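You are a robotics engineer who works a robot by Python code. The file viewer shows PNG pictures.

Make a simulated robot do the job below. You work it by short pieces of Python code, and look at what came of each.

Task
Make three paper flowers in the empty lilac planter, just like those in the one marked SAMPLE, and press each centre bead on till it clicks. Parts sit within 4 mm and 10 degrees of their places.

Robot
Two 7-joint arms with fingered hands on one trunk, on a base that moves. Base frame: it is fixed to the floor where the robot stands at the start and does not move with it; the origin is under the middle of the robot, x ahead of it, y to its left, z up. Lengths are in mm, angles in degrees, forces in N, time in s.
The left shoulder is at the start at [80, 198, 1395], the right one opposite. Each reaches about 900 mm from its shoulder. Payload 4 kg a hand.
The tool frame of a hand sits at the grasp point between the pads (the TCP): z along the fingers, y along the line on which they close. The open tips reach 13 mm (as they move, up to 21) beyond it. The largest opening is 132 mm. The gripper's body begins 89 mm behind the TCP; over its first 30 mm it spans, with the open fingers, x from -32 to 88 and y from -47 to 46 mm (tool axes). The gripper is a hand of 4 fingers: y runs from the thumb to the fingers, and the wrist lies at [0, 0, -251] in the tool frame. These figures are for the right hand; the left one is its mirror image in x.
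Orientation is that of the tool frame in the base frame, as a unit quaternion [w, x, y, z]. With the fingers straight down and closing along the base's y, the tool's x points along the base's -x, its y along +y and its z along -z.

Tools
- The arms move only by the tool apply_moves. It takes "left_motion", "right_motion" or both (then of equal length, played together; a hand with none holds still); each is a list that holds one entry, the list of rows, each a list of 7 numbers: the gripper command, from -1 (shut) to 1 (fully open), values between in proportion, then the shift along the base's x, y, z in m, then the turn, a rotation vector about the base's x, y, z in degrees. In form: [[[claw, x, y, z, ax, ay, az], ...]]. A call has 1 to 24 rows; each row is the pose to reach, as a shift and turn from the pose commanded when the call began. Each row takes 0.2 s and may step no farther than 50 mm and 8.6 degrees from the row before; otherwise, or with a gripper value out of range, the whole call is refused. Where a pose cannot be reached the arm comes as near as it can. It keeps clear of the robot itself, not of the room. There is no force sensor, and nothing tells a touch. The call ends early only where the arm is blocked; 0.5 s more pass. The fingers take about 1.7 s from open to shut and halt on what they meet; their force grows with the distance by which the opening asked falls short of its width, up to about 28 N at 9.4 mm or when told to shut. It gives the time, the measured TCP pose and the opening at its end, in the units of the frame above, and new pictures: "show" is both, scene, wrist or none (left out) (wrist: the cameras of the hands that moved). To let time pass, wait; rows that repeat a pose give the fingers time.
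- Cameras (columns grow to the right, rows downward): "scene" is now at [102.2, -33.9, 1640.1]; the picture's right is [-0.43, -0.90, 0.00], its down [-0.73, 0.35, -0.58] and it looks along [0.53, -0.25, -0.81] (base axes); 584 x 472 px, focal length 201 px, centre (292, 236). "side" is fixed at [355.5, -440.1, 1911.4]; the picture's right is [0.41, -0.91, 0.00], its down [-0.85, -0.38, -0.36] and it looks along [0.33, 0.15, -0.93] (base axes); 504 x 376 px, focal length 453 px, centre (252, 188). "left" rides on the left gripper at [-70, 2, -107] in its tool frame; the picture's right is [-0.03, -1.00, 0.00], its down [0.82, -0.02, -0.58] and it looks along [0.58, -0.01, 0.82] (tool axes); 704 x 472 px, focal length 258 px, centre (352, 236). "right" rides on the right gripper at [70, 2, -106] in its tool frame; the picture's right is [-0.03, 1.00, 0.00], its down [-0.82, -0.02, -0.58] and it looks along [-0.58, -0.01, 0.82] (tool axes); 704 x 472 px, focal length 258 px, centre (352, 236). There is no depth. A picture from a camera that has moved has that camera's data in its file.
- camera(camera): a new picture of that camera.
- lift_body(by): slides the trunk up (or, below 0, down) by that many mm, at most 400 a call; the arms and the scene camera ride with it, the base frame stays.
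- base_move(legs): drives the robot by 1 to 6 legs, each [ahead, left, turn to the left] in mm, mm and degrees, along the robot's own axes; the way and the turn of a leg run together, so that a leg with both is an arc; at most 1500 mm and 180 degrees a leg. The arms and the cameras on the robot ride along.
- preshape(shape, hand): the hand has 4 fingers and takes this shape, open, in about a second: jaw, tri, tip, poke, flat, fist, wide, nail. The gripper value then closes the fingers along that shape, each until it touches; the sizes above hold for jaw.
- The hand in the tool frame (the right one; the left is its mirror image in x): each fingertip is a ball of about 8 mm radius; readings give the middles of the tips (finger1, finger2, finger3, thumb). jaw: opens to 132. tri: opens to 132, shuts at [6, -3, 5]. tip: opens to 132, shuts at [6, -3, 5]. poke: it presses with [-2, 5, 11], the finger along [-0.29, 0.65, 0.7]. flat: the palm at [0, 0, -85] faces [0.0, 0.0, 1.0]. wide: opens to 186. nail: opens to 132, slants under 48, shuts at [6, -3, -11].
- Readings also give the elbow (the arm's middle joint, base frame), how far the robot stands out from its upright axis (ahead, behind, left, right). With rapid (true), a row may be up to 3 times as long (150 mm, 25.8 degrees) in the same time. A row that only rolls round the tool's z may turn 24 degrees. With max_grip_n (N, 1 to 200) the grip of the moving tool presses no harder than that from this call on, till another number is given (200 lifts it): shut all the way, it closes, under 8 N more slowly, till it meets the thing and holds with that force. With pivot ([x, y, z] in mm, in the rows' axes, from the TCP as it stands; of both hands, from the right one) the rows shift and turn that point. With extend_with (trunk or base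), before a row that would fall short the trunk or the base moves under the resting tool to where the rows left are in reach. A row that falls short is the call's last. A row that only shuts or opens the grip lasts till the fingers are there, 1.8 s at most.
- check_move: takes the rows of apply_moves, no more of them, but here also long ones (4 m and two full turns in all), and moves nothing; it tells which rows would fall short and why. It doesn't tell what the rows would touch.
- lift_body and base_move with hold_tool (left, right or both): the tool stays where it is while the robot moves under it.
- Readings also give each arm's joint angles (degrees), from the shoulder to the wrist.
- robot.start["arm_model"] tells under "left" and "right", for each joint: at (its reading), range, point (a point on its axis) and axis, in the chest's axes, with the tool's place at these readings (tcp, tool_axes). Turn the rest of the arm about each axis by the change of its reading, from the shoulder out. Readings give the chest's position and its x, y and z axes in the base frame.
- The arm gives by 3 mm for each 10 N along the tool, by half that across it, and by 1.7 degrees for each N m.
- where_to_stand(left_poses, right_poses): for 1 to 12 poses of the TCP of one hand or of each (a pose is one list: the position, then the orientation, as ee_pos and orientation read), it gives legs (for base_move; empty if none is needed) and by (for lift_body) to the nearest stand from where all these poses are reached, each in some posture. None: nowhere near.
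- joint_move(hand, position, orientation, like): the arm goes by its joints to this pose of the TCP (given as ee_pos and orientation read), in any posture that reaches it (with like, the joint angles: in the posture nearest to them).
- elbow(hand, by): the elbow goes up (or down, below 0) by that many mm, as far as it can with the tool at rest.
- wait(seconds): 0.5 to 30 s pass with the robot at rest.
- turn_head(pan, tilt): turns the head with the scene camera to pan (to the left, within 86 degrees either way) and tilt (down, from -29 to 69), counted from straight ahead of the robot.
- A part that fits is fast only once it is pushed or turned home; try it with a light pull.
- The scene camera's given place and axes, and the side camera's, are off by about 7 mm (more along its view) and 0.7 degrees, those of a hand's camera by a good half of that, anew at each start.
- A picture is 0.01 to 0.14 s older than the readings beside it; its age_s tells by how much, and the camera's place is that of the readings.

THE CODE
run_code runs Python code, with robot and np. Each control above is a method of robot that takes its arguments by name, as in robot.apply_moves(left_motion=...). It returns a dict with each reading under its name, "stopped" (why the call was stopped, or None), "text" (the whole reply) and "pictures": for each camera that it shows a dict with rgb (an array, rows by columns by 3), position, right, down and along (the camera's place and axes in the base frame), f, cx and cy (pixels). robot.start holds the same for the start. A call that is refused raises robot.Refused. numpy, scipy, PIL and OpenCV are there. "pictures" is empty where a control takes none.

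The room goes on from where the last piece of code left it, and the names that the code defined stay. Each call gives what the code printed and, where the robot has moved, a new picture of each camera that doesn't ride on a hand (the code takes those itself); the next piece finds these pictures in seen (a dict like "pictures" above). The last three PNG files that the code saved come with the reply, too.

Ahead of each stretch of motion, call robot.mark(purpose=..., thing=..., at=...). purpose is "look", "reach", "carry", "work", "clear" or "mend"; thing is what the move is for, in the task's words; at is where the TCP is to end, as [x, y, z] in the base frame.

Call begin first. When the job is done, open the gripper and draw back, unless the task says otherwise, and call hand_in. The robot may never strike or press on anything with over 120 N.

Request:
begin()

```text
The code runs in /workdir/runs/start0.
time_s: 0.0
left_ee_pos: [387.4, 31.2, 986.0]
left_orientation: [-0.001, 0.0, 1.0, 0.0]
left_finger_gap: 131.9
left_shape: jaw
left_fingertips: [[-17.3, 73.6, 4.4], [17.9, 73.9, 5.3], [17.9, -74.3, 5.6], [-17.6, -74.2, 4.1]]
left_joint angles: [-28.4, -23.3, 59.6, 81.8, 105.8, 163.9, -135.8]
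left_elbow: [134.2, 169.3, 1125.8]
right_ee_pos: [343.8, -304.4, 986.7]
right_orientation: [-0.001, 0.0, 1.0, 0.0]
right_finger_gap: 131.8
right_shape: jaw
right_fingertips: [[18.0, 73.9, 4.9], [-17.6, 74.5, 5.1], [-18.6, -74.7, 5.2], [18.0, -74.0, 4.7]]
right_joint angles: [22.3, -41.6, 67.5, 90.8, 110.9, 158.4, -1.5]
right_elbow: [75.3, -193.6, 1134.3]
trunk travel left (down, up): [-805.0, 35.0]
robot x, y, heading: [-3.8, -0.2, -0.3]
stands out: [482.0, 275.0, 306.0, 388.0]
chest position: [1.8, -0.8, 1395.5]
chest axes: [[1.0, 0.0, -0.0011], [0.0, 1.0, 0.0005], [0.0011, -0.0005, 1.0]]
head pan, tilt: [-25.2, 54.2]
at 0 s; pictures: scene, side
```

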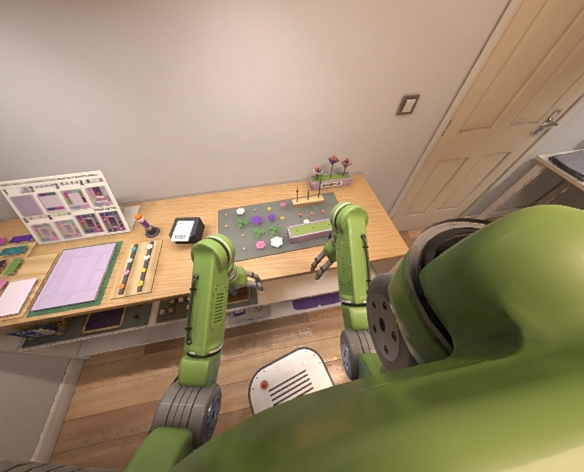

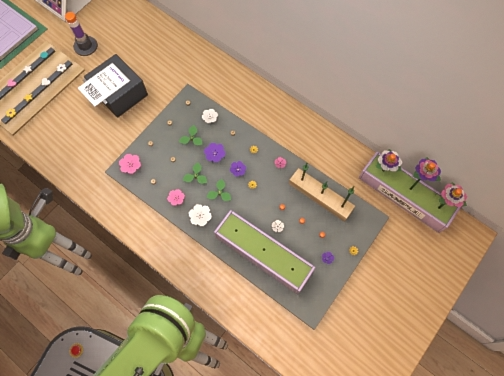

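```python
from PIL import Image
import json
print(robot.start.keys())
print(robot.start['text'])
print(robot.start['arm_model'])
for k,v in robot.start['pictures'].items():
    print(k,{a:b for a,b in v.items() if a!='rgb'})
def crop(p,box,s,name):
    im=Image.fromarray(np.asarray(p['rgb'] if isinstance(p,dict) else p).astype(np.uint8)).crop(box)
    im=im.resize((im.width*s,im.height*s),Image.BICUBIC); im.save(name)
P=robot.start['pictures']
crop(P['side'],(90,70,400,340),4,'a.png')
crop(P['side'],(340,130,490,250),8,'b.png')
crop(P['scene'],(200,140,380,280),7,'c.png')
```

```text
dict_keys(['stopped', 'text', 'time_s', 'left_ee_pos', 'left_orientation', 'left_finger_gap', 'left_shape', 'left_fingertips', 'left_joint angles', 'left_elbow', 'right_ee_pos', 'right_orientation', 'right_finger_gap', 'right_shape', 'right_fingertips', 'right_joint angles', 'right_elbow', 'trunk travel left (down, up)', 'robot x, y, heading', 'stands out', 'chest position', 'chest axes', 'head pan, tilt', 'pictures', 'arm_model'])
time_s: 0.0
left_ee_pos: [387.4, 31.2, 986.0]
left_orientation: [-0.001, 0.0, 1.0, 0.0]
left_finger_gap: 131.9
left_shape: jaw
left_fingertips: [[-17.3, 73.6, 4.4], [17.9, 73.9, 5.3], [17.9, -74.3, 5.6], [-17.6, -74.2, 4.1]]
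left_joint angles: [-28.4, -23.3, 59.6, 81.8, 105.8, 163.9, -135.8]
left_elbow: [134.2, 169.3, 1125.8]
right_ee_pos: [343.8, -304.4, 986.7]
right_orientation: [-0.001, 0.0, 1.0, 0.0]
right_finger_gap: 131.8
right_shape: jaw
right_fingertips: [[18.0, 73.9, 4.9], [-17.6, 74.5, 5.1], [-18.6, -74.7, 5.2], [18.0, -74.0, 4.7]]
right_joint angles: [22.3, -41.6, 67.5, 90.8, 110.9, 158.4, -1.5]
right_elbow: [75.3, -193.6, 1134.3]
trunk travel left (down, up): [-805.0, 35.0]
robot x, y, heading: [-3.8, -0.2, -0.3]
stands out: [482.0, 275.0, 306.0, 388.0]
chest position: [1.8, -0.8, 1395.5]
chest axes: [[1.0, 0.0, -0.0011], [0.0, 1.0, 0.0005], [0.0011, -0.0005, 1.0]]
head pan, tilt: [-25.2, 54.2]
{'left': {'at': [-28.37, -23.31, 59.56, 81.8, 105.82, 163.86, -135.81], 'range': [[-107.0, 107.0], [-66.0, 124.0], [-26.0, 95.0], [2.0, 147.0], [-164.0, 164.0], [-164.0, 164.0], [-172.0, 172.0]], 'point': [[78.3, 198.3, 100.2], [78.4, 198.2, 0.1], [20.1, 229.7, -154.2], [133.2, 168.7, -268.2], [223.9, 119.7, -253.9], [384.9, 32.8, -156.1], [385.0, 32.7, -226.1]], 'axis': [[-0.0011, 0.0005, 1.0], [-0.4751, -0.8799, -0.0001], [-0.4751, -0.8799, -0.0001], [-0.4751, -0.8799, -0.0001], [-0.7761, 0.4191, -0.4713], [-0.6215, 0.6039, 0.4991], [-0.0012, 0.0005, 1.0]], 'slides': [False, False, False, False, False, False, False], 'tcp': [385.2, 32.6, -407.5], 'tool_axes': [[-1.0, 0.0, -0.0012], [0.0, 1.0, -0.0005], [0.0012, -0.0005, -1.0]]}, 'right': {'at': [22.34, -41.64, 67.46, 90.77, 110.85, 158.44, -1.49], 'range': [[-107.0, 107.0], [-66.0, 124.0], [-26.0, 95.0], [2.0, 147.0], [-164.0, 164.0], [-164.0, 164.0], [-172.0, 172.0]], 'point': [[78.3, -196.8, 100.4], [78.4, -196.8, 0.3], [-24.6, -154.5, -125.3], [73.2, -194.7, -260.7], [168.8, -234.0, -249.1], [340.3, -304.5, -156.0], [340.5, -304.5, -226.0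]], 'axis': [[0.0011, -0.0005, -1.0], [-0.3801, -0.9249, 0.0], [-0.3801, -0.9249, 0.0], [-0.3801, -0.9249, 0.0], [0.8266, -0.3397, 0.4487], [0.8664, -0.0229, -0.4988], [0.0016, -0.0005, -1.0]], 'slides': [False, False, False, False, False, False, False], 'tcp': [340.7, -304.6, -407.3], 'tool_axes': [[-1.0, 0.0001, -0.0016], [0.0001, 1.0, -0.0005], [0.0016, -0.0005, -1.0]]}}
scene {'position': array([ 102.2,  -33.9, 1640.1]), 'right': array([-0.4258, -0.9048,  0.    ]), 'down': array([-0.7342,  0.3455, -0.5844]), 'along': array([ 0.5288, -0.2489, -0.8114]), 'f': 200.7, 'cx': 292.0, 'cy': 236.0, 'age_s': 0.025}
right {'position': array([ 272.8, -303.6, 1093.6]), 'right': array([ 2.760e-02,  9.996e-01, -2.000e-04]), 'down': array([ 0.8162, -0.0224,  0.5772]), 'along': array([ 0.5771, -0.0161, -0.8165]), 'f': 257.9, 'cx': 352.0, 'cy': 236.0, 'age_s': 0.05}
left {'position': array([ 456.5,   34.1, 1092.7]), 'right': array([ 2.520e-02, -9.997e-01, -6.000e-04]), 'down': array([-0.8161, -0.021 ,  0.5775]), 'along': array([-0.5773, -0.014 , -0.8163]), 'f': 257.9, 'cx': 352.0, 'cy': 236.0, 'age_s': 0.035}
side {'position': array([ 355.5, -440.1, 1911.4]), 'right': array([ 0.4064, -0.9137,  0.    ]), 'down': array([-0.8531, -0.3794, -0.358 ]), 'along': array([ 0.3271,  0.1455, -0.9337]), 'f': 452.7, 'cx': 252.0, 'cy': 188.0, 'age_s': 0.035}
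at 0 s; pictures: a.png, b.png, c.png
```

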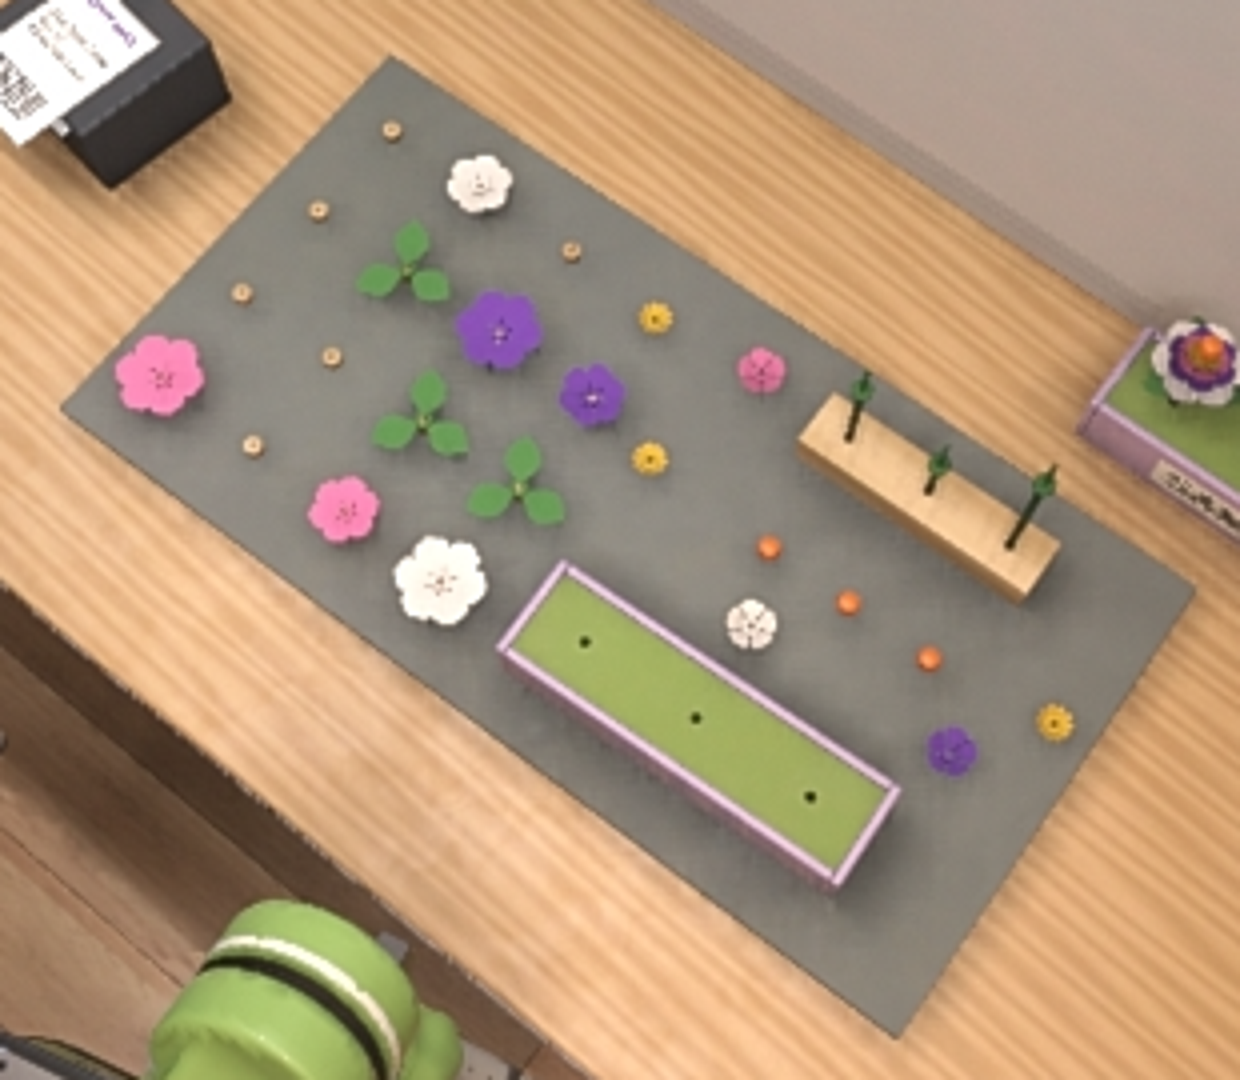

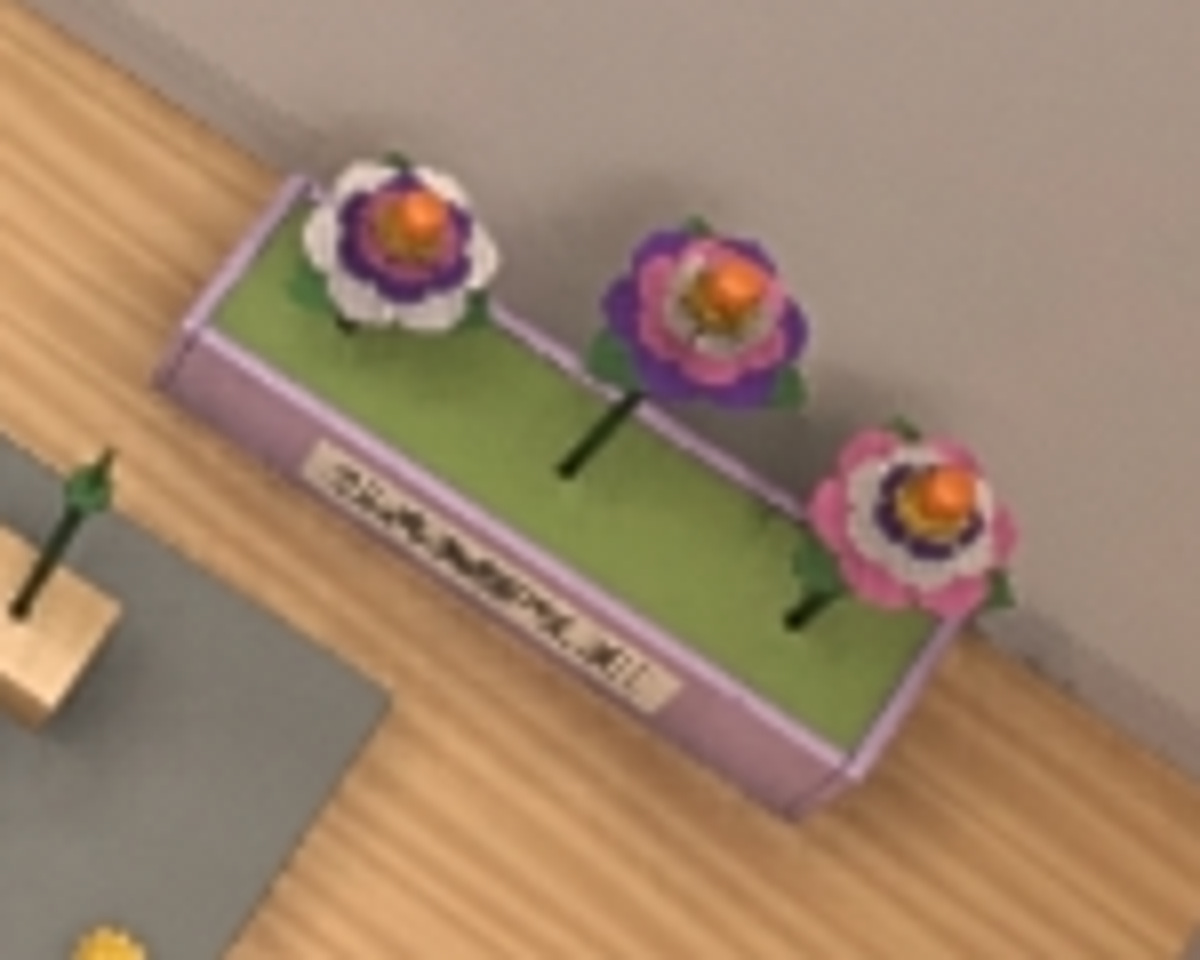

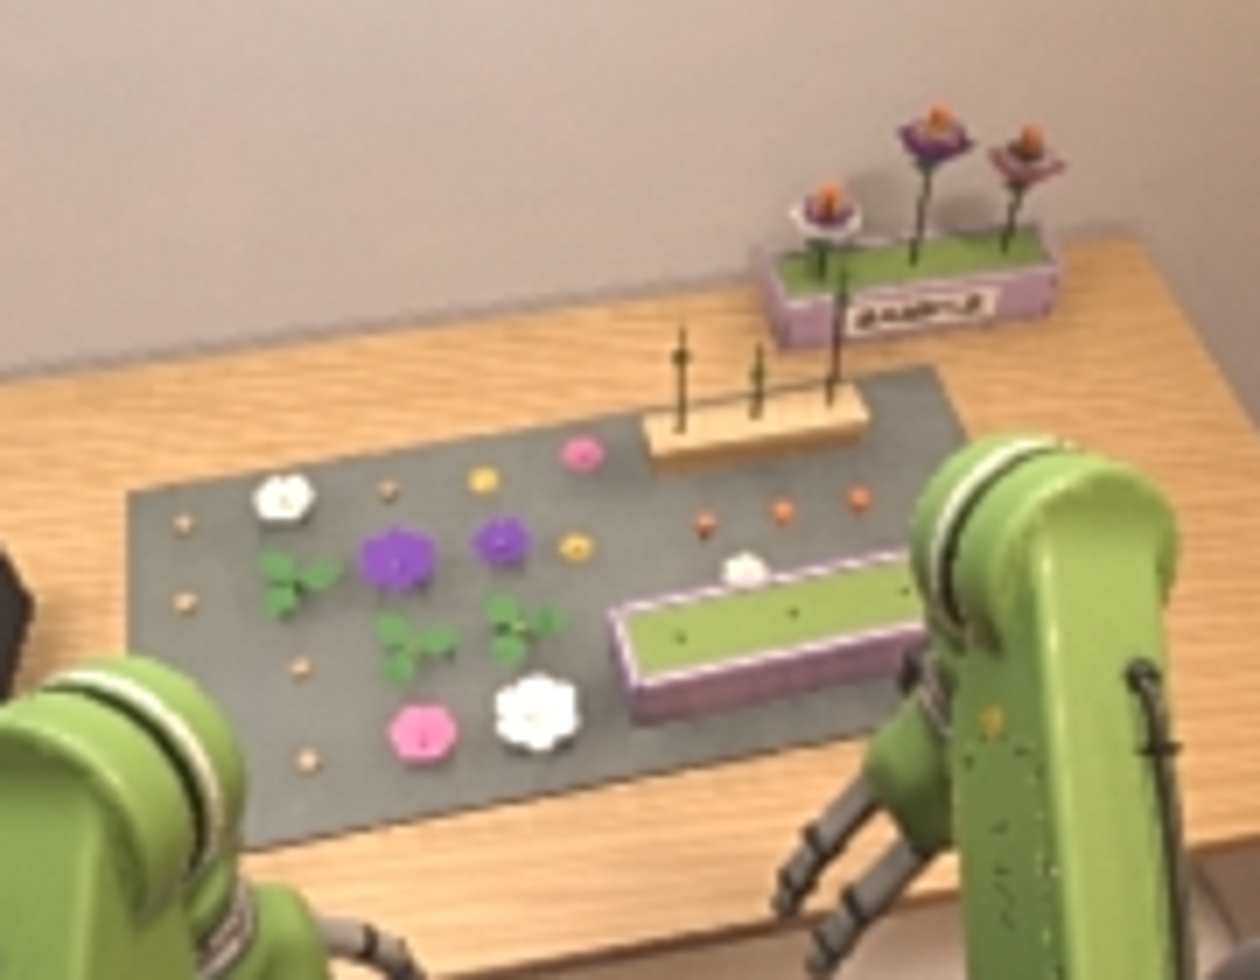

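```python
def ray(p,u,v):
    d=np.array(p['along'])+np.array(p['right'])*(u-p['cx'])/p['f']+np.array(p['down'])*(v-p['cy'])/p['f']
    return np.array(p['position'],float),d/np.linalg.norm(d)
def tri(*obs):
    A=np.zeros((3,3));b=np.zeros(3);rs=[]
    for p,u,v in obs:
        o,d=ray(p,u,v);M=np.eye(3)-np.outer(d,d);A+=M;b+=M@o;rs.append((o,M))
    x=np.linalg.solve(A,b)
    return x,[round(float(np.linalg.norm(M@(x-o))),1) for o,M in rs]
def onz(p,u,v,z):
    o,d=ray(p,u,v);return o+d*(z-o[2])/d[2]
def proj(p,X):
    d=np.array(X,float)-p['position'];z=d@p['along']
    return np.array([p['cx']+p['f']*(d@p['right'])/z,p['cy']+p['f']*(d@p['down'])/z])
np.set_printoptions(precision=1,suppress=True,linewidth=160)
S=lambda x,y:(P['side'],90+x/4,70+y/4)
S2=lambda x,y:(P['side'],340+x/8,130+y/8)
C=lambda x,y:(P['scene'],200+x/7,140+y/7)
pairs={'matTL':(S(391,57),C(129,492)),'matTR':(S(1196,588),C(932,366)),
'sp1':(S(392,130),C(183,523)),'sp2':(S(318,210),C(185,602)),'sp4':(S(331,356),C(300,667)),'sp5':(S(253,445),C(308,761)),'sp6':(S(571,250),C(388,490)),
'whiteM':(S(480,184),C(284,497)),'purpL':(S(499,331),C(397,559)),'purpM':(S(592,396),C(501,541)),'pinkM':(S(344,509),C(423,733)),'whiteL':(S(440,580),C(537,713)),
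'y1':(S(655,318),C(484,480)),'y2':(S(650,459),C(576,547)),'pinkS':(S(762,370),C(582,453)),
'b1':(S(769,547),C(705,524)),'b2':(S(849,602),C(783,511)),'b3':(S(930,658),C(859,498)),
'h1':(S(585,642),C(680,637)),'h2':(S(696,718),C(794,612)),'h3':(S(810,797),C(905,591)),
'st1b':(S(849,440),C(681,431)),'st2b':(S(930,492),C(755,418)),'st3b':(S(1010,547),C(830,404)),
'st1c':(S(862,388),C(681,357)),'st2c':(S(939,465),C(757,374)),'st3c':(S(1044,485),C(841,297)),
'st1t':(S(868,370),C(682,325)),'st2t':(S(945,448),C(759,343)),'st3t':(S(1053,466),C(844,266)),
'S1':(S2(422,212),C(831,192)),'S2':(S2(735,285),C(940,116)),'S3':(S2(946,490),C(1032,137)),
'S1b':(S2(346,325),C(821,280)),'S2b':(S2(566,472),C(914,264)),'S3b':(S2(794,622),C(1005,252)),
}
for k,v in pairs.items(): print(k,*tri(*v))
Image.fromarray(P['right']['rgb']).save('a.png');Image.fromarray(P['left']['rgb']).save('b.png')
crop(P['scene'],(0,150,220,330),6,'c.png')
```

```text
matTL [930.3   7.4 857.7] [0.6, 0.6]
matTR [ 786.8 -611.4  863.6] [2.1, 2.1]
sp1 [876.1 -21.7 863.7] [0.6, 0.6]
sp2 [802.8  -4.2 862.7] [0.5, 0.5]
sp4 [712.5 -61.1 863.5] [0.4, 0.4]
sp5 [639.7 -43.4 859.8] [0.4, 0.4]
sp6 [ 842.3 -169.2  864.8] [0.8, 0.8]
whiteM [858.4 -96.3 874.2] [0.1, 0.1]
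purpL [ 769.4 -152.4  870.3] [0.1, 0.1]
purpM [ 751.7 -225.6  872.6] [0.1, 0.1]
pinkM [ 622.6 -118.   868.7] [0.6, 0.6]
whiteL [ 605.7 -191.8  868.4] [0.7, 0.7]
y1 [ 820.1 -238.4  865.2] [0.1, 0.1]
y2 [ 730.6 -274.7  864.2] [0.3, 0.3]
pinkS [ 813.  -315.5  867.4] [0.6, 0.6]
b1 [ 703.9 -365.4  873.3] [0.8, 0.8]
b2 [ 691.  -422.6  873.6] [1.1, 1.1]
b3 [ 678.  -479.1  874.3] [1.2, 1.2]
h1 [ 597.6 -292.9  904.3] [0.4, 0.4]
h2 [ 581.9 -369.1  907.7] [0.5, 0.5]
h3 [ 566.4 -445.   907.6] [0.9, 0.9]
st1b [ 782.2 -384.3  889.1] [0.3, 0.3]
st2b [ 770.8 -441.3  888.9] [0.2, 0.2]
st3b [ 755.3 -497.   894.1] [0.3, 0.3]
st1c [ 785.  -383.5  960.1] [0.9, 0.9]
st2c [ 770.6 -439.9  933.4] [0.0, 0.0]
st3c [ 757.7 -495.7  993.7] [0.5, 0.5]
st1t [ 783.9 -383.8  989.3] [0.1, 0.1]
st2t [ 769.1 -439.   963.9] [0.6, 0.6]
st3t [ 758.1 -494.8 1020.2] [0.5, 0.5]
S1 [ 877.1 -555.1  985.4] [1.1, 1.1]
S2 [ 859.5 -630.2 1039.3] [1.5, 1.5]
S3 [ 838.8 -703.4 1014. ] [2.1, 2.1]
S1b [ 878.2 -556.2  901.9] [1.7, 1.7]
S2b [ 856.1 -629.5  908.8] [1.5, 1.5]
S3b [ 837.1 -703.9  909.6] [1.9, 1.9]
at 0 s; pictures: a.png, b.png, c.png
```

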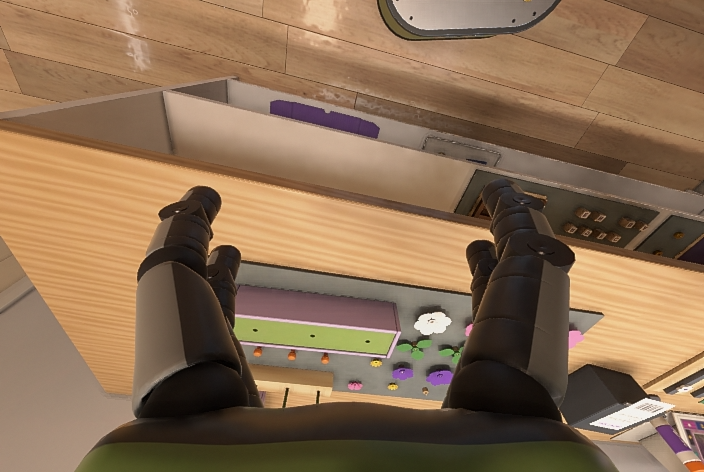

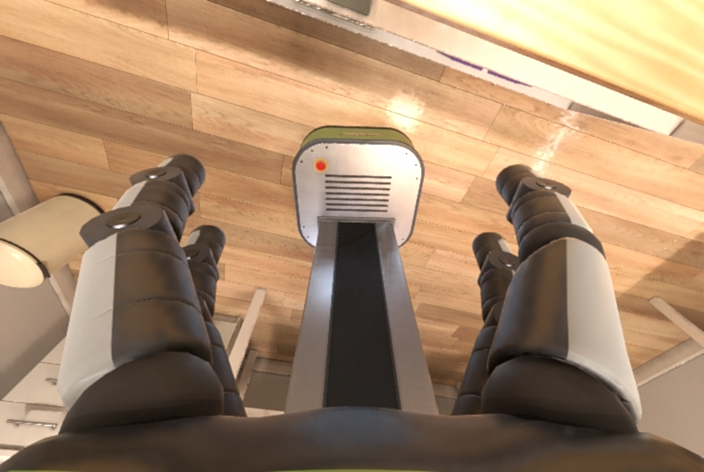

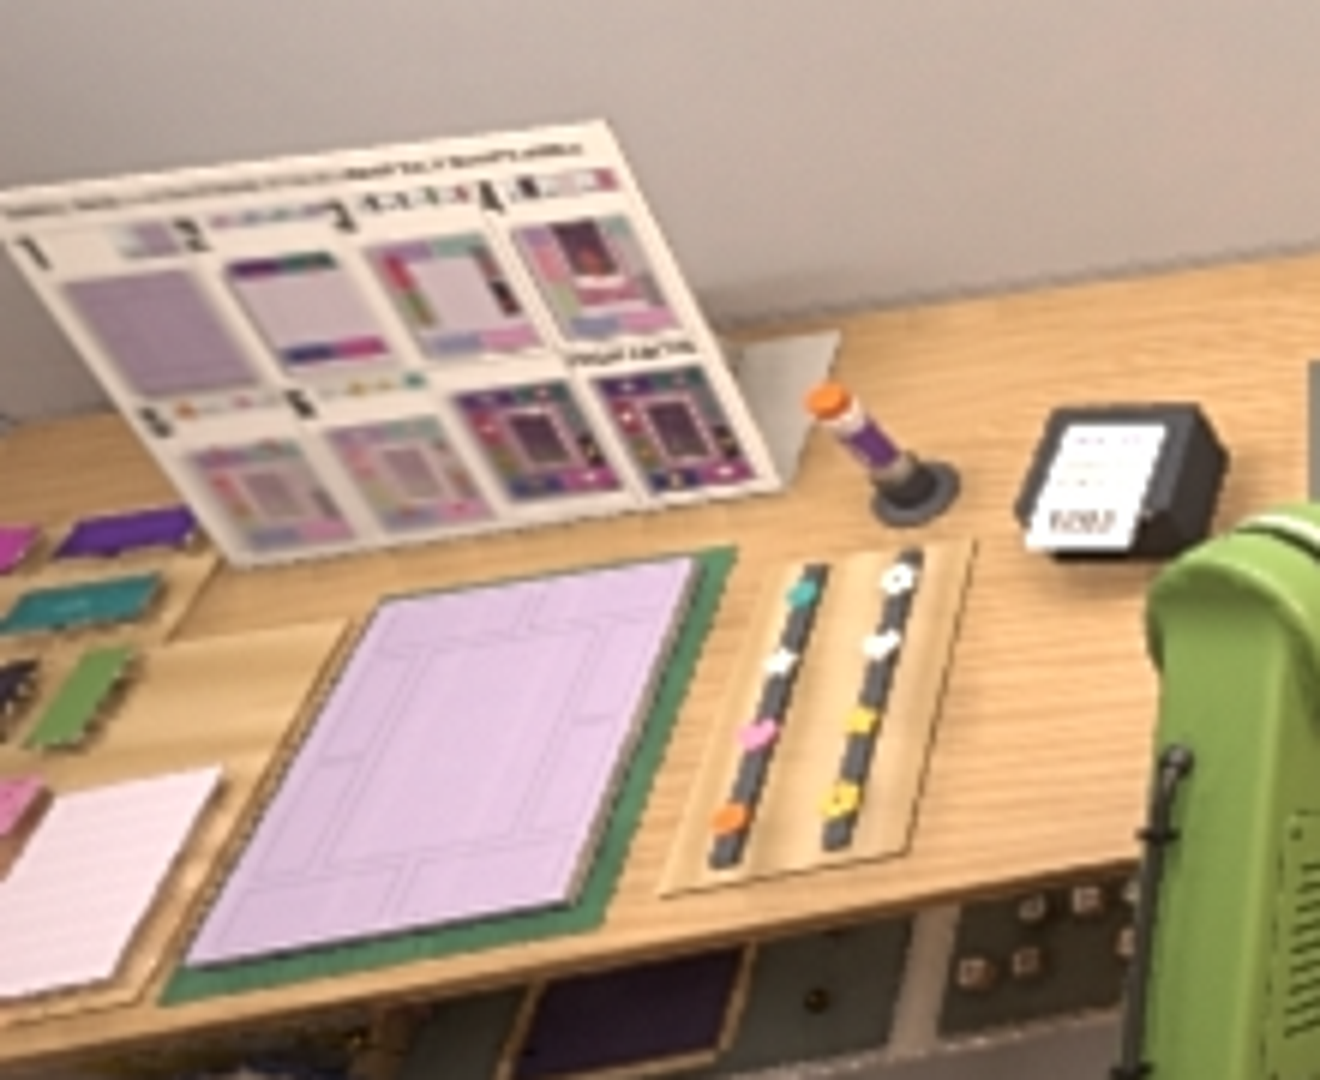

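```python
import time
for nm,(p,u,v),z in [('edge1',S(0,590),860),('edge2',S(560,1010),860),('edgeS',(P['scene'],150,301),860),('edgeS2',(P['scene'],408,252),860),('back',(P['scene'],150,202),860),('back2',(P['scene'],362,174),860),
  ('pinkL',S(160,376),870),('sp3',S(241,292),863),('whiteS',S(751,624),868),('purpS',S(952,751),868),('y3',S(1055,722),865),('l1',S(407,271),865),('l2',S(424,422),865),('l3',S(519,489),865),
  ('matBL',S(62,409),860),('matBR',S(898,1037),860),('pl1',S(566,563),912),('pl2',S(499,648),912),('pl3',S(836,884),912),('pl4',S(900,789),912)]:
    print(nm,onz(p,u,v,z))
print('base button',tri((P['scene'],264,385),(P['side'],76,351),(P['left'],321,166)))
for u,v in [(303,348),(251,375),(323,358)]: print(onz(P['scene'],u,v,250),onz(P['scene'],u,v,350))
print('shelf',tri((P['scene'],293,303),(P['right'],378,126)))
from scipy.spatial.transform import Rotation as Rot
def quat(R):
    q=Rot.from_matrix(R).as_quat();return [q[3],q[0],q[1],q[2]]
def Rq(q): return Rot.from_quat([q[1],q[2],q[3],q[0]]).as_matrix()
R0=np.diag([-1.,1,-1])
def Rz(a): return Rot.from_euler('z',a,degrees=True).as_matrix()
def Ry(a): return Rot.from_euler('y',a,degrees=True).as_matrix()
def Rx(a): return Rot.from_euler('x',a,degrees=True).as_matrix()
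q=quat(Rz(-12)@R0)
pts=[[876,-22,865],[640,-43,865],[630,10,870],[598,-293,1060],[566,-445,1060],[757,-496,1080],[665,-565,865],[842,-169,865]]
r=robot.where_to_stand(right_poses=[p+q for p in pts]);print(r['text'])
```

```text
edge1 [494.   51.8 860. ]
edge2 [ 410.  -362.1  860. ]
edgeS [563.9 358.4 860. ]
edgeS2 [ 306.  -710.6  860. ]
back [1147.3  330.5  860. ]
back2 [ 852.9 -863.9  860. ]
pinkL [654.7  28.8 870. ]
sp3 [729.7  13.5 863. ]
whiteS [ 657.1 -373.3  868. ]
purpS [ 633.9 -510.1  868. ]
y3 [ 675.5 -559.6  865. ]
l1 [785.9 -78.2 865. ]
l2 [ 695.7 -135.4  865. ]
l3 [ 679.5 -208.9  865. ]
matBL [612.6  78.5 860. ]
matBR [ 473.2 -539.7  860. ]
pl1 [ 634.7 -263.9  912. ]
pl2 [ 573.  -250.4  912. ]
pl3 [ 528.  -475.2  912. ]
pl4 [ 590.5 -488.3  912. ]
base button (array([147.4, 122.5, 264.2]), [8.8, 6.1, 7.7])
[ 219.2 -163.1  250. ] [ 210.8 -153.8  350. ]
[224.8 166.4 250. ] [216. 152. 350.]
[ 122.1 -246.8  250. ] [ 120.7 -231.4  350. ]
shelf (array([ 469.2, -225.8,  268.4]), [16.7, 16.7])
legs: None
by: None
at 0 s; pictures: scene, side
```

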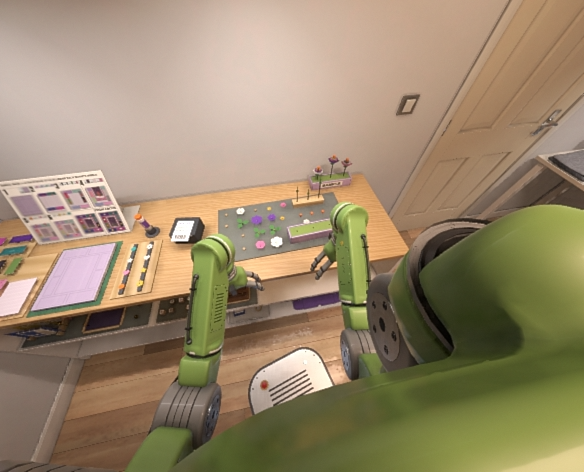

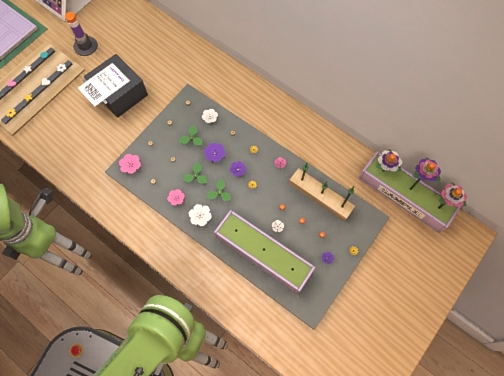

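```python
from scipy.optimize import least_squares
AM=robot.start['arm_model']
def fk(hand,q,all_=False):
    m=AM[hand];R=np.eye(3);t=np.zeros(3);pts=[]
    for i in range(7):
        a=np.array(m['axis'][i]);a=a/np.linalg.norm(a);p=np.array(m['point'][i])
        pts.append(R@p+t)
        Ri=Rot.from_rotvec(a*np.radians(q[i]-m['at'][i])).as_matrix()
        t=t+R@(p-Ri@p);R=R@Ri
    Rt=R@np.array(m['tool_axes']).T
    pos=R@np.array(m['tcp'])+t
    return (pos,Rt,pts) if all_ else (pos,Rt)
def ik(hand,pos,R,q0=None):
    m=AM[hand];rg=np.array(m['range']);q0=np.clip(np.array(m['at'] if q0 is None else q0,float),rg[:,0]+.2,rg[:,1]-.2)
    def f(q):
        p,Rt=fk(hand,q);return np.r_[p-pos,200*Rot.from_matrix(Rt@R.T).as_rotvec(),0.003*(q-q0)]
    s=least_squares(f,q0,bounds=(rg[:,0]+.1,rg[:,1]-.1),max_nfev=60)
    return s.x,np.linalg.norm(s.fun[:6])
for dz in [-530,-480,-430,-380,-330,-280,-230]:
    out=[]
    for r_ in range(200,700,40):
        q,e=ik('right',np.array([78+r_,-197,dz]),R0);out.append(f'{r_}:{e:.0f}')
    print(dz,' '.join(out))
```

```text
-530 200:0 240:0 280:0 320:0 360:0 400:0 440:0 480:0 520:0 560:0 600:10 640:34 680:59
-480 200:0 240:0 280:0 320:0 360:0 400:0 440:0 480:0 520:0 560:0 600:0 640:21 680:46
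-430 200:0 240:0 280:0 320:0 360:0 400:0 440:0 480:0 520:0 560:0 600:0 640:11 680:36
-380 200:0 240:0 280:0 320:0 360:0 400:0 440:0 480:0 520:0 560:0 600:0 640:4 680:29
-330 200:23 240:8 280:6 320:5 360:0 400:0 440:0 480:0 520:0 560:0 600:0 640:0 680:24
-280 200:52 240:39 280:34 320:34 360:29 400:17 440:0 480:0 520:0 560:0 600:0 640:0 680:21
-230 200:79 240:67 280:60 320:62 360:58 400:47 440:23 480:0 520:0 560:0 600:0 640:0 680:21
at 0 s; pictures: none, as the robot has not moved
```

```python
crop(P['right'],(150,0,704,260),2,'a.png');crop(P['scene'],(0,260,420,420),3,'b.png');crop(P['left'],(250,0,704,260),3,'c.png')
U=np.array([np.cos(np.radians(13)),-np.sin(np.radians(13)),0]);V=np.array([-U[1],U[0],0])
uv=lambda X:np.array([X@U,X@V,X[2]])
for z in [0,100,200,300,400]:
    print(z,uv(onz(P['right'],235,77,z)),uv(onz(P['right'],600,172,z)),uv(onz(P['scene'],230,327,z)),uv(onz(P['scene'],100,352,z)),uv(onz(P['left'],450,75,z)))
print('edge by right cam',[uv(onz(P['right'],u,v,860)) for u,v in [(0,130),(350,202),(704,270)]])
```

```text
0 [ 485.5 -635.9    0. ] [535.7 923.7   0. ] [529.2 380.2   0. ] [ 556.8 1289.5    0. ] [ 464.  -220.7    0. ]
100 [ 471.7 -599.2  100. ] [517.3 817.8 100. ] [503.4 356.4 100. ] [ 529.4 1210.3  100. ] [ 461.5 -188.   100. ]
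200 [ 457.8 -562.5  200. ] [498.8 711.9 200. ] [477.7 332.6 200. ] [ 502.  1131.1  200. ] [ 459.  -155.4  200. ]
300 [ 444.  -525.7  300. ] [480.4 606.  300. ] [452.  308.8 300. ] [ 474.6 1051.8  300. ] [ 456.6 -122.8  300. ]
400 [ 430.2 -489.   400. ] [462.  500.1 400. ] [426.3 285.  400. ] [447.2 972.6 400. ] [454.1 -90.1 400. ]
edge by right cam [array([ 446.6, -520.5,  860. ]), array([ 455. , -212.2,  860. ]), array([460.6, 230.2, 860. ])]
at 0 s; pictures: a.png, b.png, c.png
```

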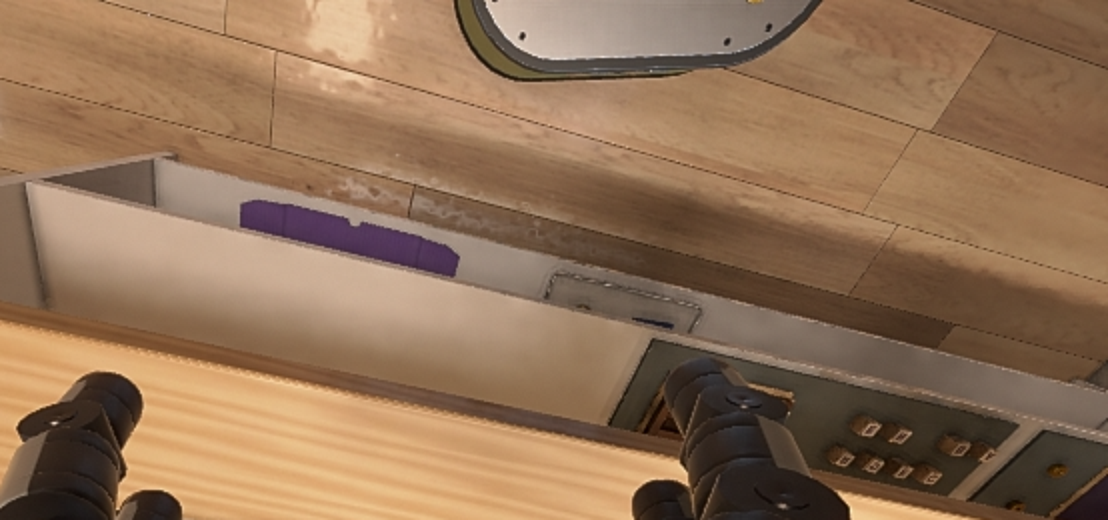

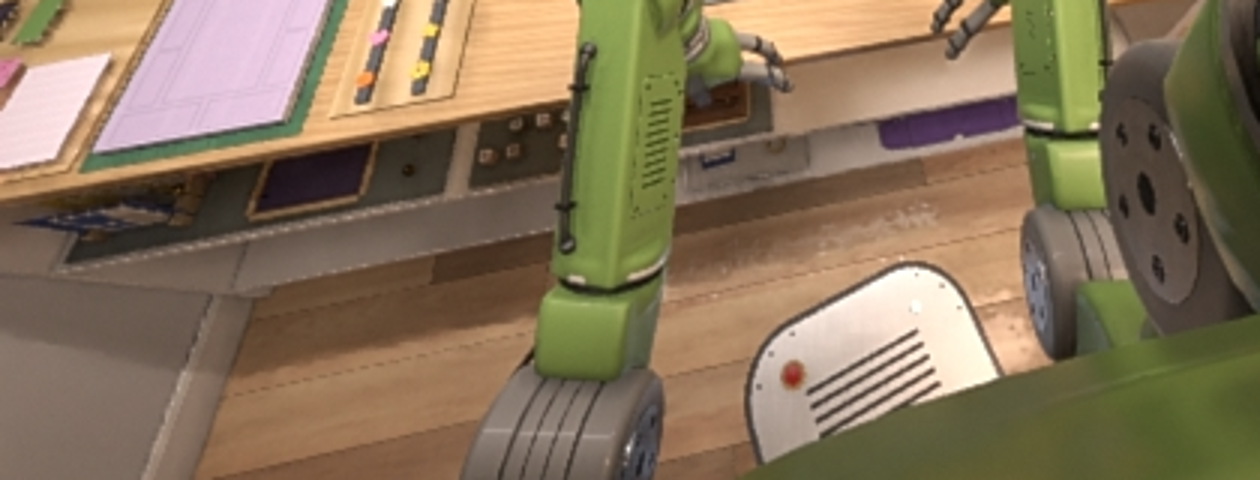

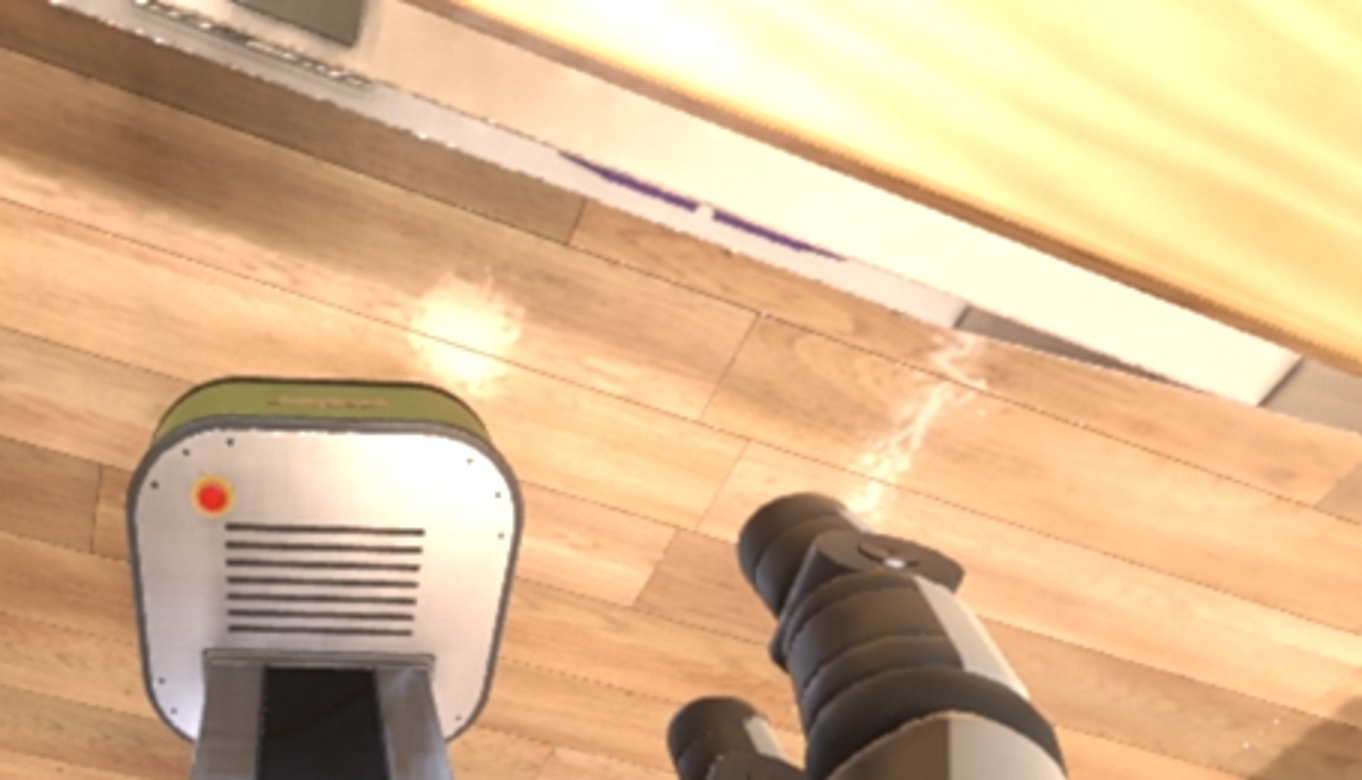

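```python
for z in [0,50,100,150,250]:
    print(z,'bumper',onz(P['right'],420,40,z),onz(P['left'],357,126,z),'shelf',uv(onz(P['left'],250+600/3,198/3,z)),uv(onz(P['left'],250+960/3,333/3,z)),uv(onz(P['right'],150+700/2,292/2,z)))
print('table edge left cam',uv(onz(P['left'],250+900/3,185/3,860)),uv(onz(P['left'],250+1300/3,340/3,860)))
print(tri((P['left'],250+706/3,213/3),(P['right'],150+353/2,222/2)))
```

```text
0 bumper [241.5 -73.2   0. ] [221.3   9.    0. ] shelf [ 488.7 -208.2    0. ] [ 471.6 -724.1    0. ] [520.  431.7   0. ]
50 bumper [242.9 -83.7  50. ] [232.1  10.1  50. ] shelf [ 486.3 -192.4   50. ] [ 470.  -684.8   50. ] [511.5 401.3  50. ]
100 bumper [244.4 -94.2 100. ] [242.8  11.3 100. ] shelf [ 484.  -176.7  100. ] [ 468.5 -645.4  100. ] [503.  370.8 100. ]
150 bumper [ 245.8 -104.8  150. ] [253.6  12.4 150. ] shelf [ 481.6 -160.9  150. ] [ 466.9 -606.1  150. ] [494.5 340.4 150. ]
250 bumper [ 248.7 -125.8  250. ] [275.1  14.7 250. ] shelf [ 476.9 -129.4  250. ] [ 463.7 -527.4  250. ] [477.5 279.5 250. ]
table edge left cam [469.2  -8.5 860. ] [ 466.3 -139.2  860. ]
(array([ 426.6, -393.2,  120.6]), [5.5, 5.5])
at 0 s; pictures: none, as the robot has not moved
```

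```python
goal=195*U-120*V
d=Rz(6.65)@(goal-np.array([-3.8,-0.2,0]))
print(goal,d)
robot.mark(purpose='reach',thing='the flower parts on the mat',at=[430,-535,987])
r=robot.base_move(legs=[[float(d[0]),float(d[1]),-12.7]])
print(r['text'])
LAST=r
pr=robot.camera(camera='right')['pictures']['right'];Image.fromarray(pr['rgb']).rotate(180).resize((1408,944),Image.BICUBIC).save('a.png')
```

```text
[ 163.  -160.8    0. ] [ 184.3 -140.2    0. ]
time_s: 2.4
left_ee_pos: [550.8, -215.9, 985.8]
left_orientation: [-0.002, 0.108, 0.994, 0.001]
left_finger_gap: 131.9
left_shape: jaw
left_fingertips: [[-17.3, 73.6, 4.4], [17.9, 73.9, 5.3], [17.9, -74.3, 5.6], [-17.6, -74.2, 4.1]]
left_joint angles: [-28.4, -23.4, 59.8, 81.6, 105.7, 164.0, -135.9]
left_elbow: [332.7, -25.8, 1127.0]
right_ee_pos: [433.0, -536.4, 985.3]
right_orientation: [-0.002, 0.11, 0.994, 0.001]
right_finger_gap: 131.8
right_shape: jaw
right_fingertips: [[18.0, 73.9, 4.9], [-17.6, 74.5, 5.1], [-18.6, -74.7, 5.2], [18.0, -74.0, 4.7]]
right_joint angles: [22.4, -41.8, 67.8, 90.6, 110.7, 158.6, -1.7]
right_elbow: [195.2, -372.2, 1135.0]
trunk travel left (down, up): [-805.0, 35.0]
robot x, y, heading: [163.5, -162.6, -12.3]
stands out: [483.0, 275.0, 305.0, 389.0]
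chest position: [167.0, -165.1, 1394.0]
chest axes: [[0.9762, -0.217, -0.0022], [0.217, 0.9762, 0.0014], [0.0018, -0.0019, 1.0]]
head pan, tilt: [-25.2, 54.2]
at 2 s; pictures: scene, side, a.png
```

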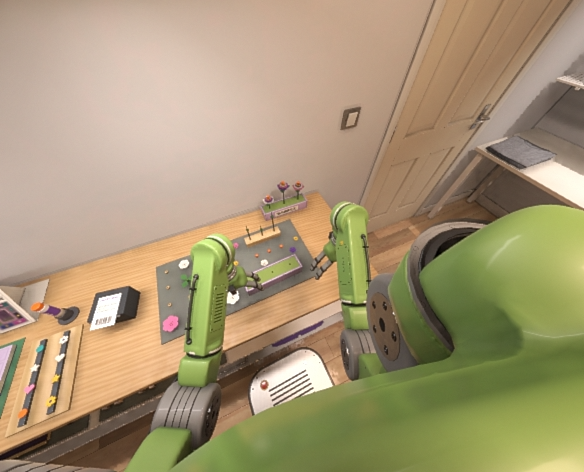

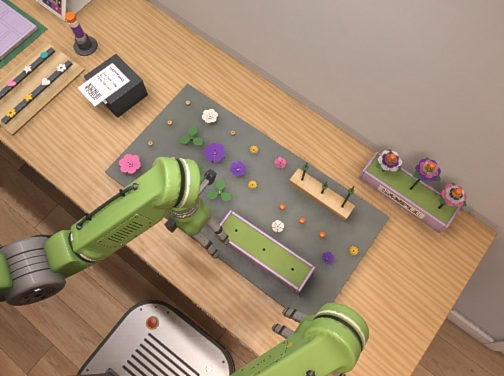

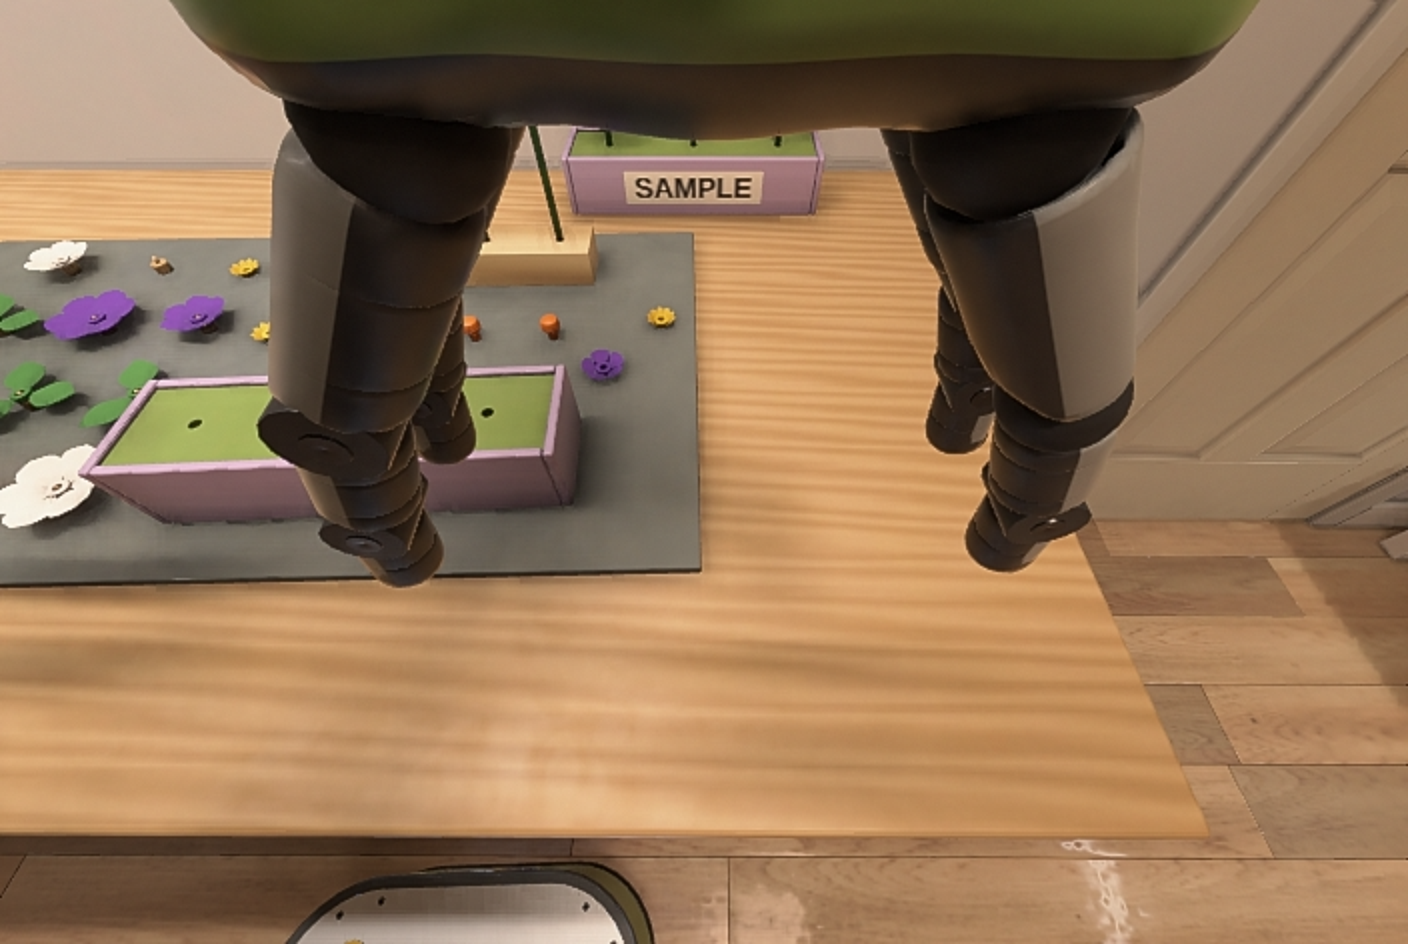

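```python
from scipy.spatial.transform import Slerp
from scipy.interpolate import PchipInterpolator
W=lambda u,v,z: u*U+v*V+np.array([0,0,float(z)])
CMD={h:dict(p=np.array(LAST[h+'_ee_pos'],float),R=Rq(LAST[h+'_orientation']),g=1.0) for h in ['left','right']}
PICS=[]
def ori(hand,yaw=0,tilt=0):
    # yaw 0: camera on the robot's side, looking to the wall; tilt>0: fingers lean the way the camera looks
    R=Rz(-13+yaw)@Ry(-tilt)@R0
    return R if hand=='right' else R@Rz(180)
def ang(A,B): return np.degrees(Rot.from_matrix(A@B.T).magnitude())
def plan(hand,wps,vmax=42,amax=7.5,n=None,ease=True):
    c=CMD[hand];ps=[c['p']];Rs=[c['R']];gs=[c['g']]
    for w in wps:
        ps.append(np.array(w[0],float));Rs.append(w[1] if len(w)>1 and w[1] is not None else Rs[-1]);gs.append(w[2] if len(w)>2 and w[2] is not None else gs[-1])
    def cost(p0,R0_,p1,R1):
        rv=np.degrees(Rot.from_matrix(R0_.T@R1).as_rotvec())
        return max(np.linalg.norm(p1-p0)/vmax,np.linalg.norm(rv)/amax,1e-3)
    s=np.r_[0,np.cumsum([cost(ps[i],Rs[i],ps[i+1],Rs[i+1]) for i in range(len(ps)-1)])]
    fp=PchipInterpolator(s,np.array(ps));fR=Slerp(s,Rot.from_matrix(np.array(Rs)))
    N=n or max(1,int(np.ceil(s[-1]+(1 if ease and s[-1]>1.5 else 0))))
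    while True:
        if ease and N>=4: w=np.ones(N);w[0]=.6;w[-1]=.45
        else: w=np.ones(N)
        t=np.clip(np.cumsum(w)/w.sum()*s[-1],0,s[-1])
        pp=fp(t);RR=fR(t).as_matrix();gg=np.interp(t,s,gs)
        st=np.linalg.norm(np.diff(np.vstack([ps[0],pp]),axis=0),axis=1).max()
        sa=max(ang(a,b) for a,b in zip([Rs[0]]+list(RR[:-1]),RR))
        if st<=49 and sa<=8.5: break
        N+=1
    return [(pp[i],RR[i],float(gg[i])) for i in range(N)]
def rows_of(hand,path):
    c=CMD[hand]
    return [[[float(np.clip(g,-1,1))]+[float(x) for x in (p-c['p'])/1000]+[float(x) for x in np.degrees(Rot.from_matrix(R@c['R'].T).as_rotvec())] for p,R,g in path]]
def meas(hand,r=None):
    r=r or LAST;return np.array(r[hand+'_ee_pos'],float),Rq(r[hand+'_orientation'])
def keep(r,tag):
    for k,p in r['pictures'].items():
        if k in('left','right'):
            p=dict(p);p['hand']=k;p['tag']=tag;p['tp'],p['tR']=meas(k,r if k+'_ee_pos' in r else LAST);p['cp']=CMD[k]['p'].copy();p['cR']=CMD[k]['R'].copy();p['tips']=np.array(LAST[k+'_fingertips']);p['i']=len(PICS);PICS.append(p)
def report(h):
    p,R=meas(h);c=CMD[h]
    print(h,'t',LAST['time_s'],'uvz',uv(p),'err',uv(p-c['p']),'rot',np.round(np.degrees(Rot.from_matrix(R@c['R'].T).as_rotvec()),2).tolist(),'gap',LAST[h+'_finger_gap'],'q',LAST[h+'_joint angles'],'chest',LAST['chest position'][2])
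def run(paths,show='wrist',tag='',**kw):
    global LAST
    N=max(len(p) for p in paths.values())
    paths={h:p+[p[-1]]*(N-len(p)) for h,p in paths.items()}
    assert N<=24,N
    args={h+'_motion':rows_of(h,p) for h,p in paths.items()}
    if show: args['show']=show
    r=robot.apply_moves(**args,**kw);LAST=r
    for h,p in paths.items(): CMD[h]=dict(p=p[-1][0].copy(),R=p[-1][1].copy(),g=p[-1][2])
    if r['stopped']: print('STOPPED',r['stopped'],'\n',r['text'])
    for h in paths: report(h)
    keep(r,tag)
    return r
def check(paths):
    N=max(len(p) for p in paths.values())
    paths={h:p+[p[-1]]*(N-len(p)) for h,p in paths.items()}
    r=robot.check_move(**{h+'_motion':rows_of(h,p) for h,p in paths.items()});print(N,'rows:',r['text']);return r
def view(p,name,s=2,box=None):
    im=Image.fromarray(p['rgb'])
    if box: im=im.crop(box)
    im=im.resize((int(im.width*s),int(im.height*s)),Image.BICUBIC).rotate(180);im.save(name)
def snap(hand,tag=''):
    r=robot.camera(camera=hand);keep(r,tag);return PICS[-1]
snap('right','start');snap('left','start')
tgt=W(895,-432,995)
pa=plan('right',[(tgt,ori('right',0,50))])
check({'right':pa})
```

```text
10 rows: right hand would fall short: row 9, 10 (row 9: joint 3, 5 at its end (1 is at the shoulder); short by 30.0 mm and 5.0 degrees; another posture of the arm reaches the last pose; with extend_with the robot looks for a place from which the rows are in reach)
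right fingertips at the last pose, as now bent (base frame): [[783.0, -547.0, 980.0], [805.0, -552.0, 1008.0], [772.0, -696.0, 1008.0], [750.0, -691.0, 980.0]]
at 2 s; pictures: scene, side
```

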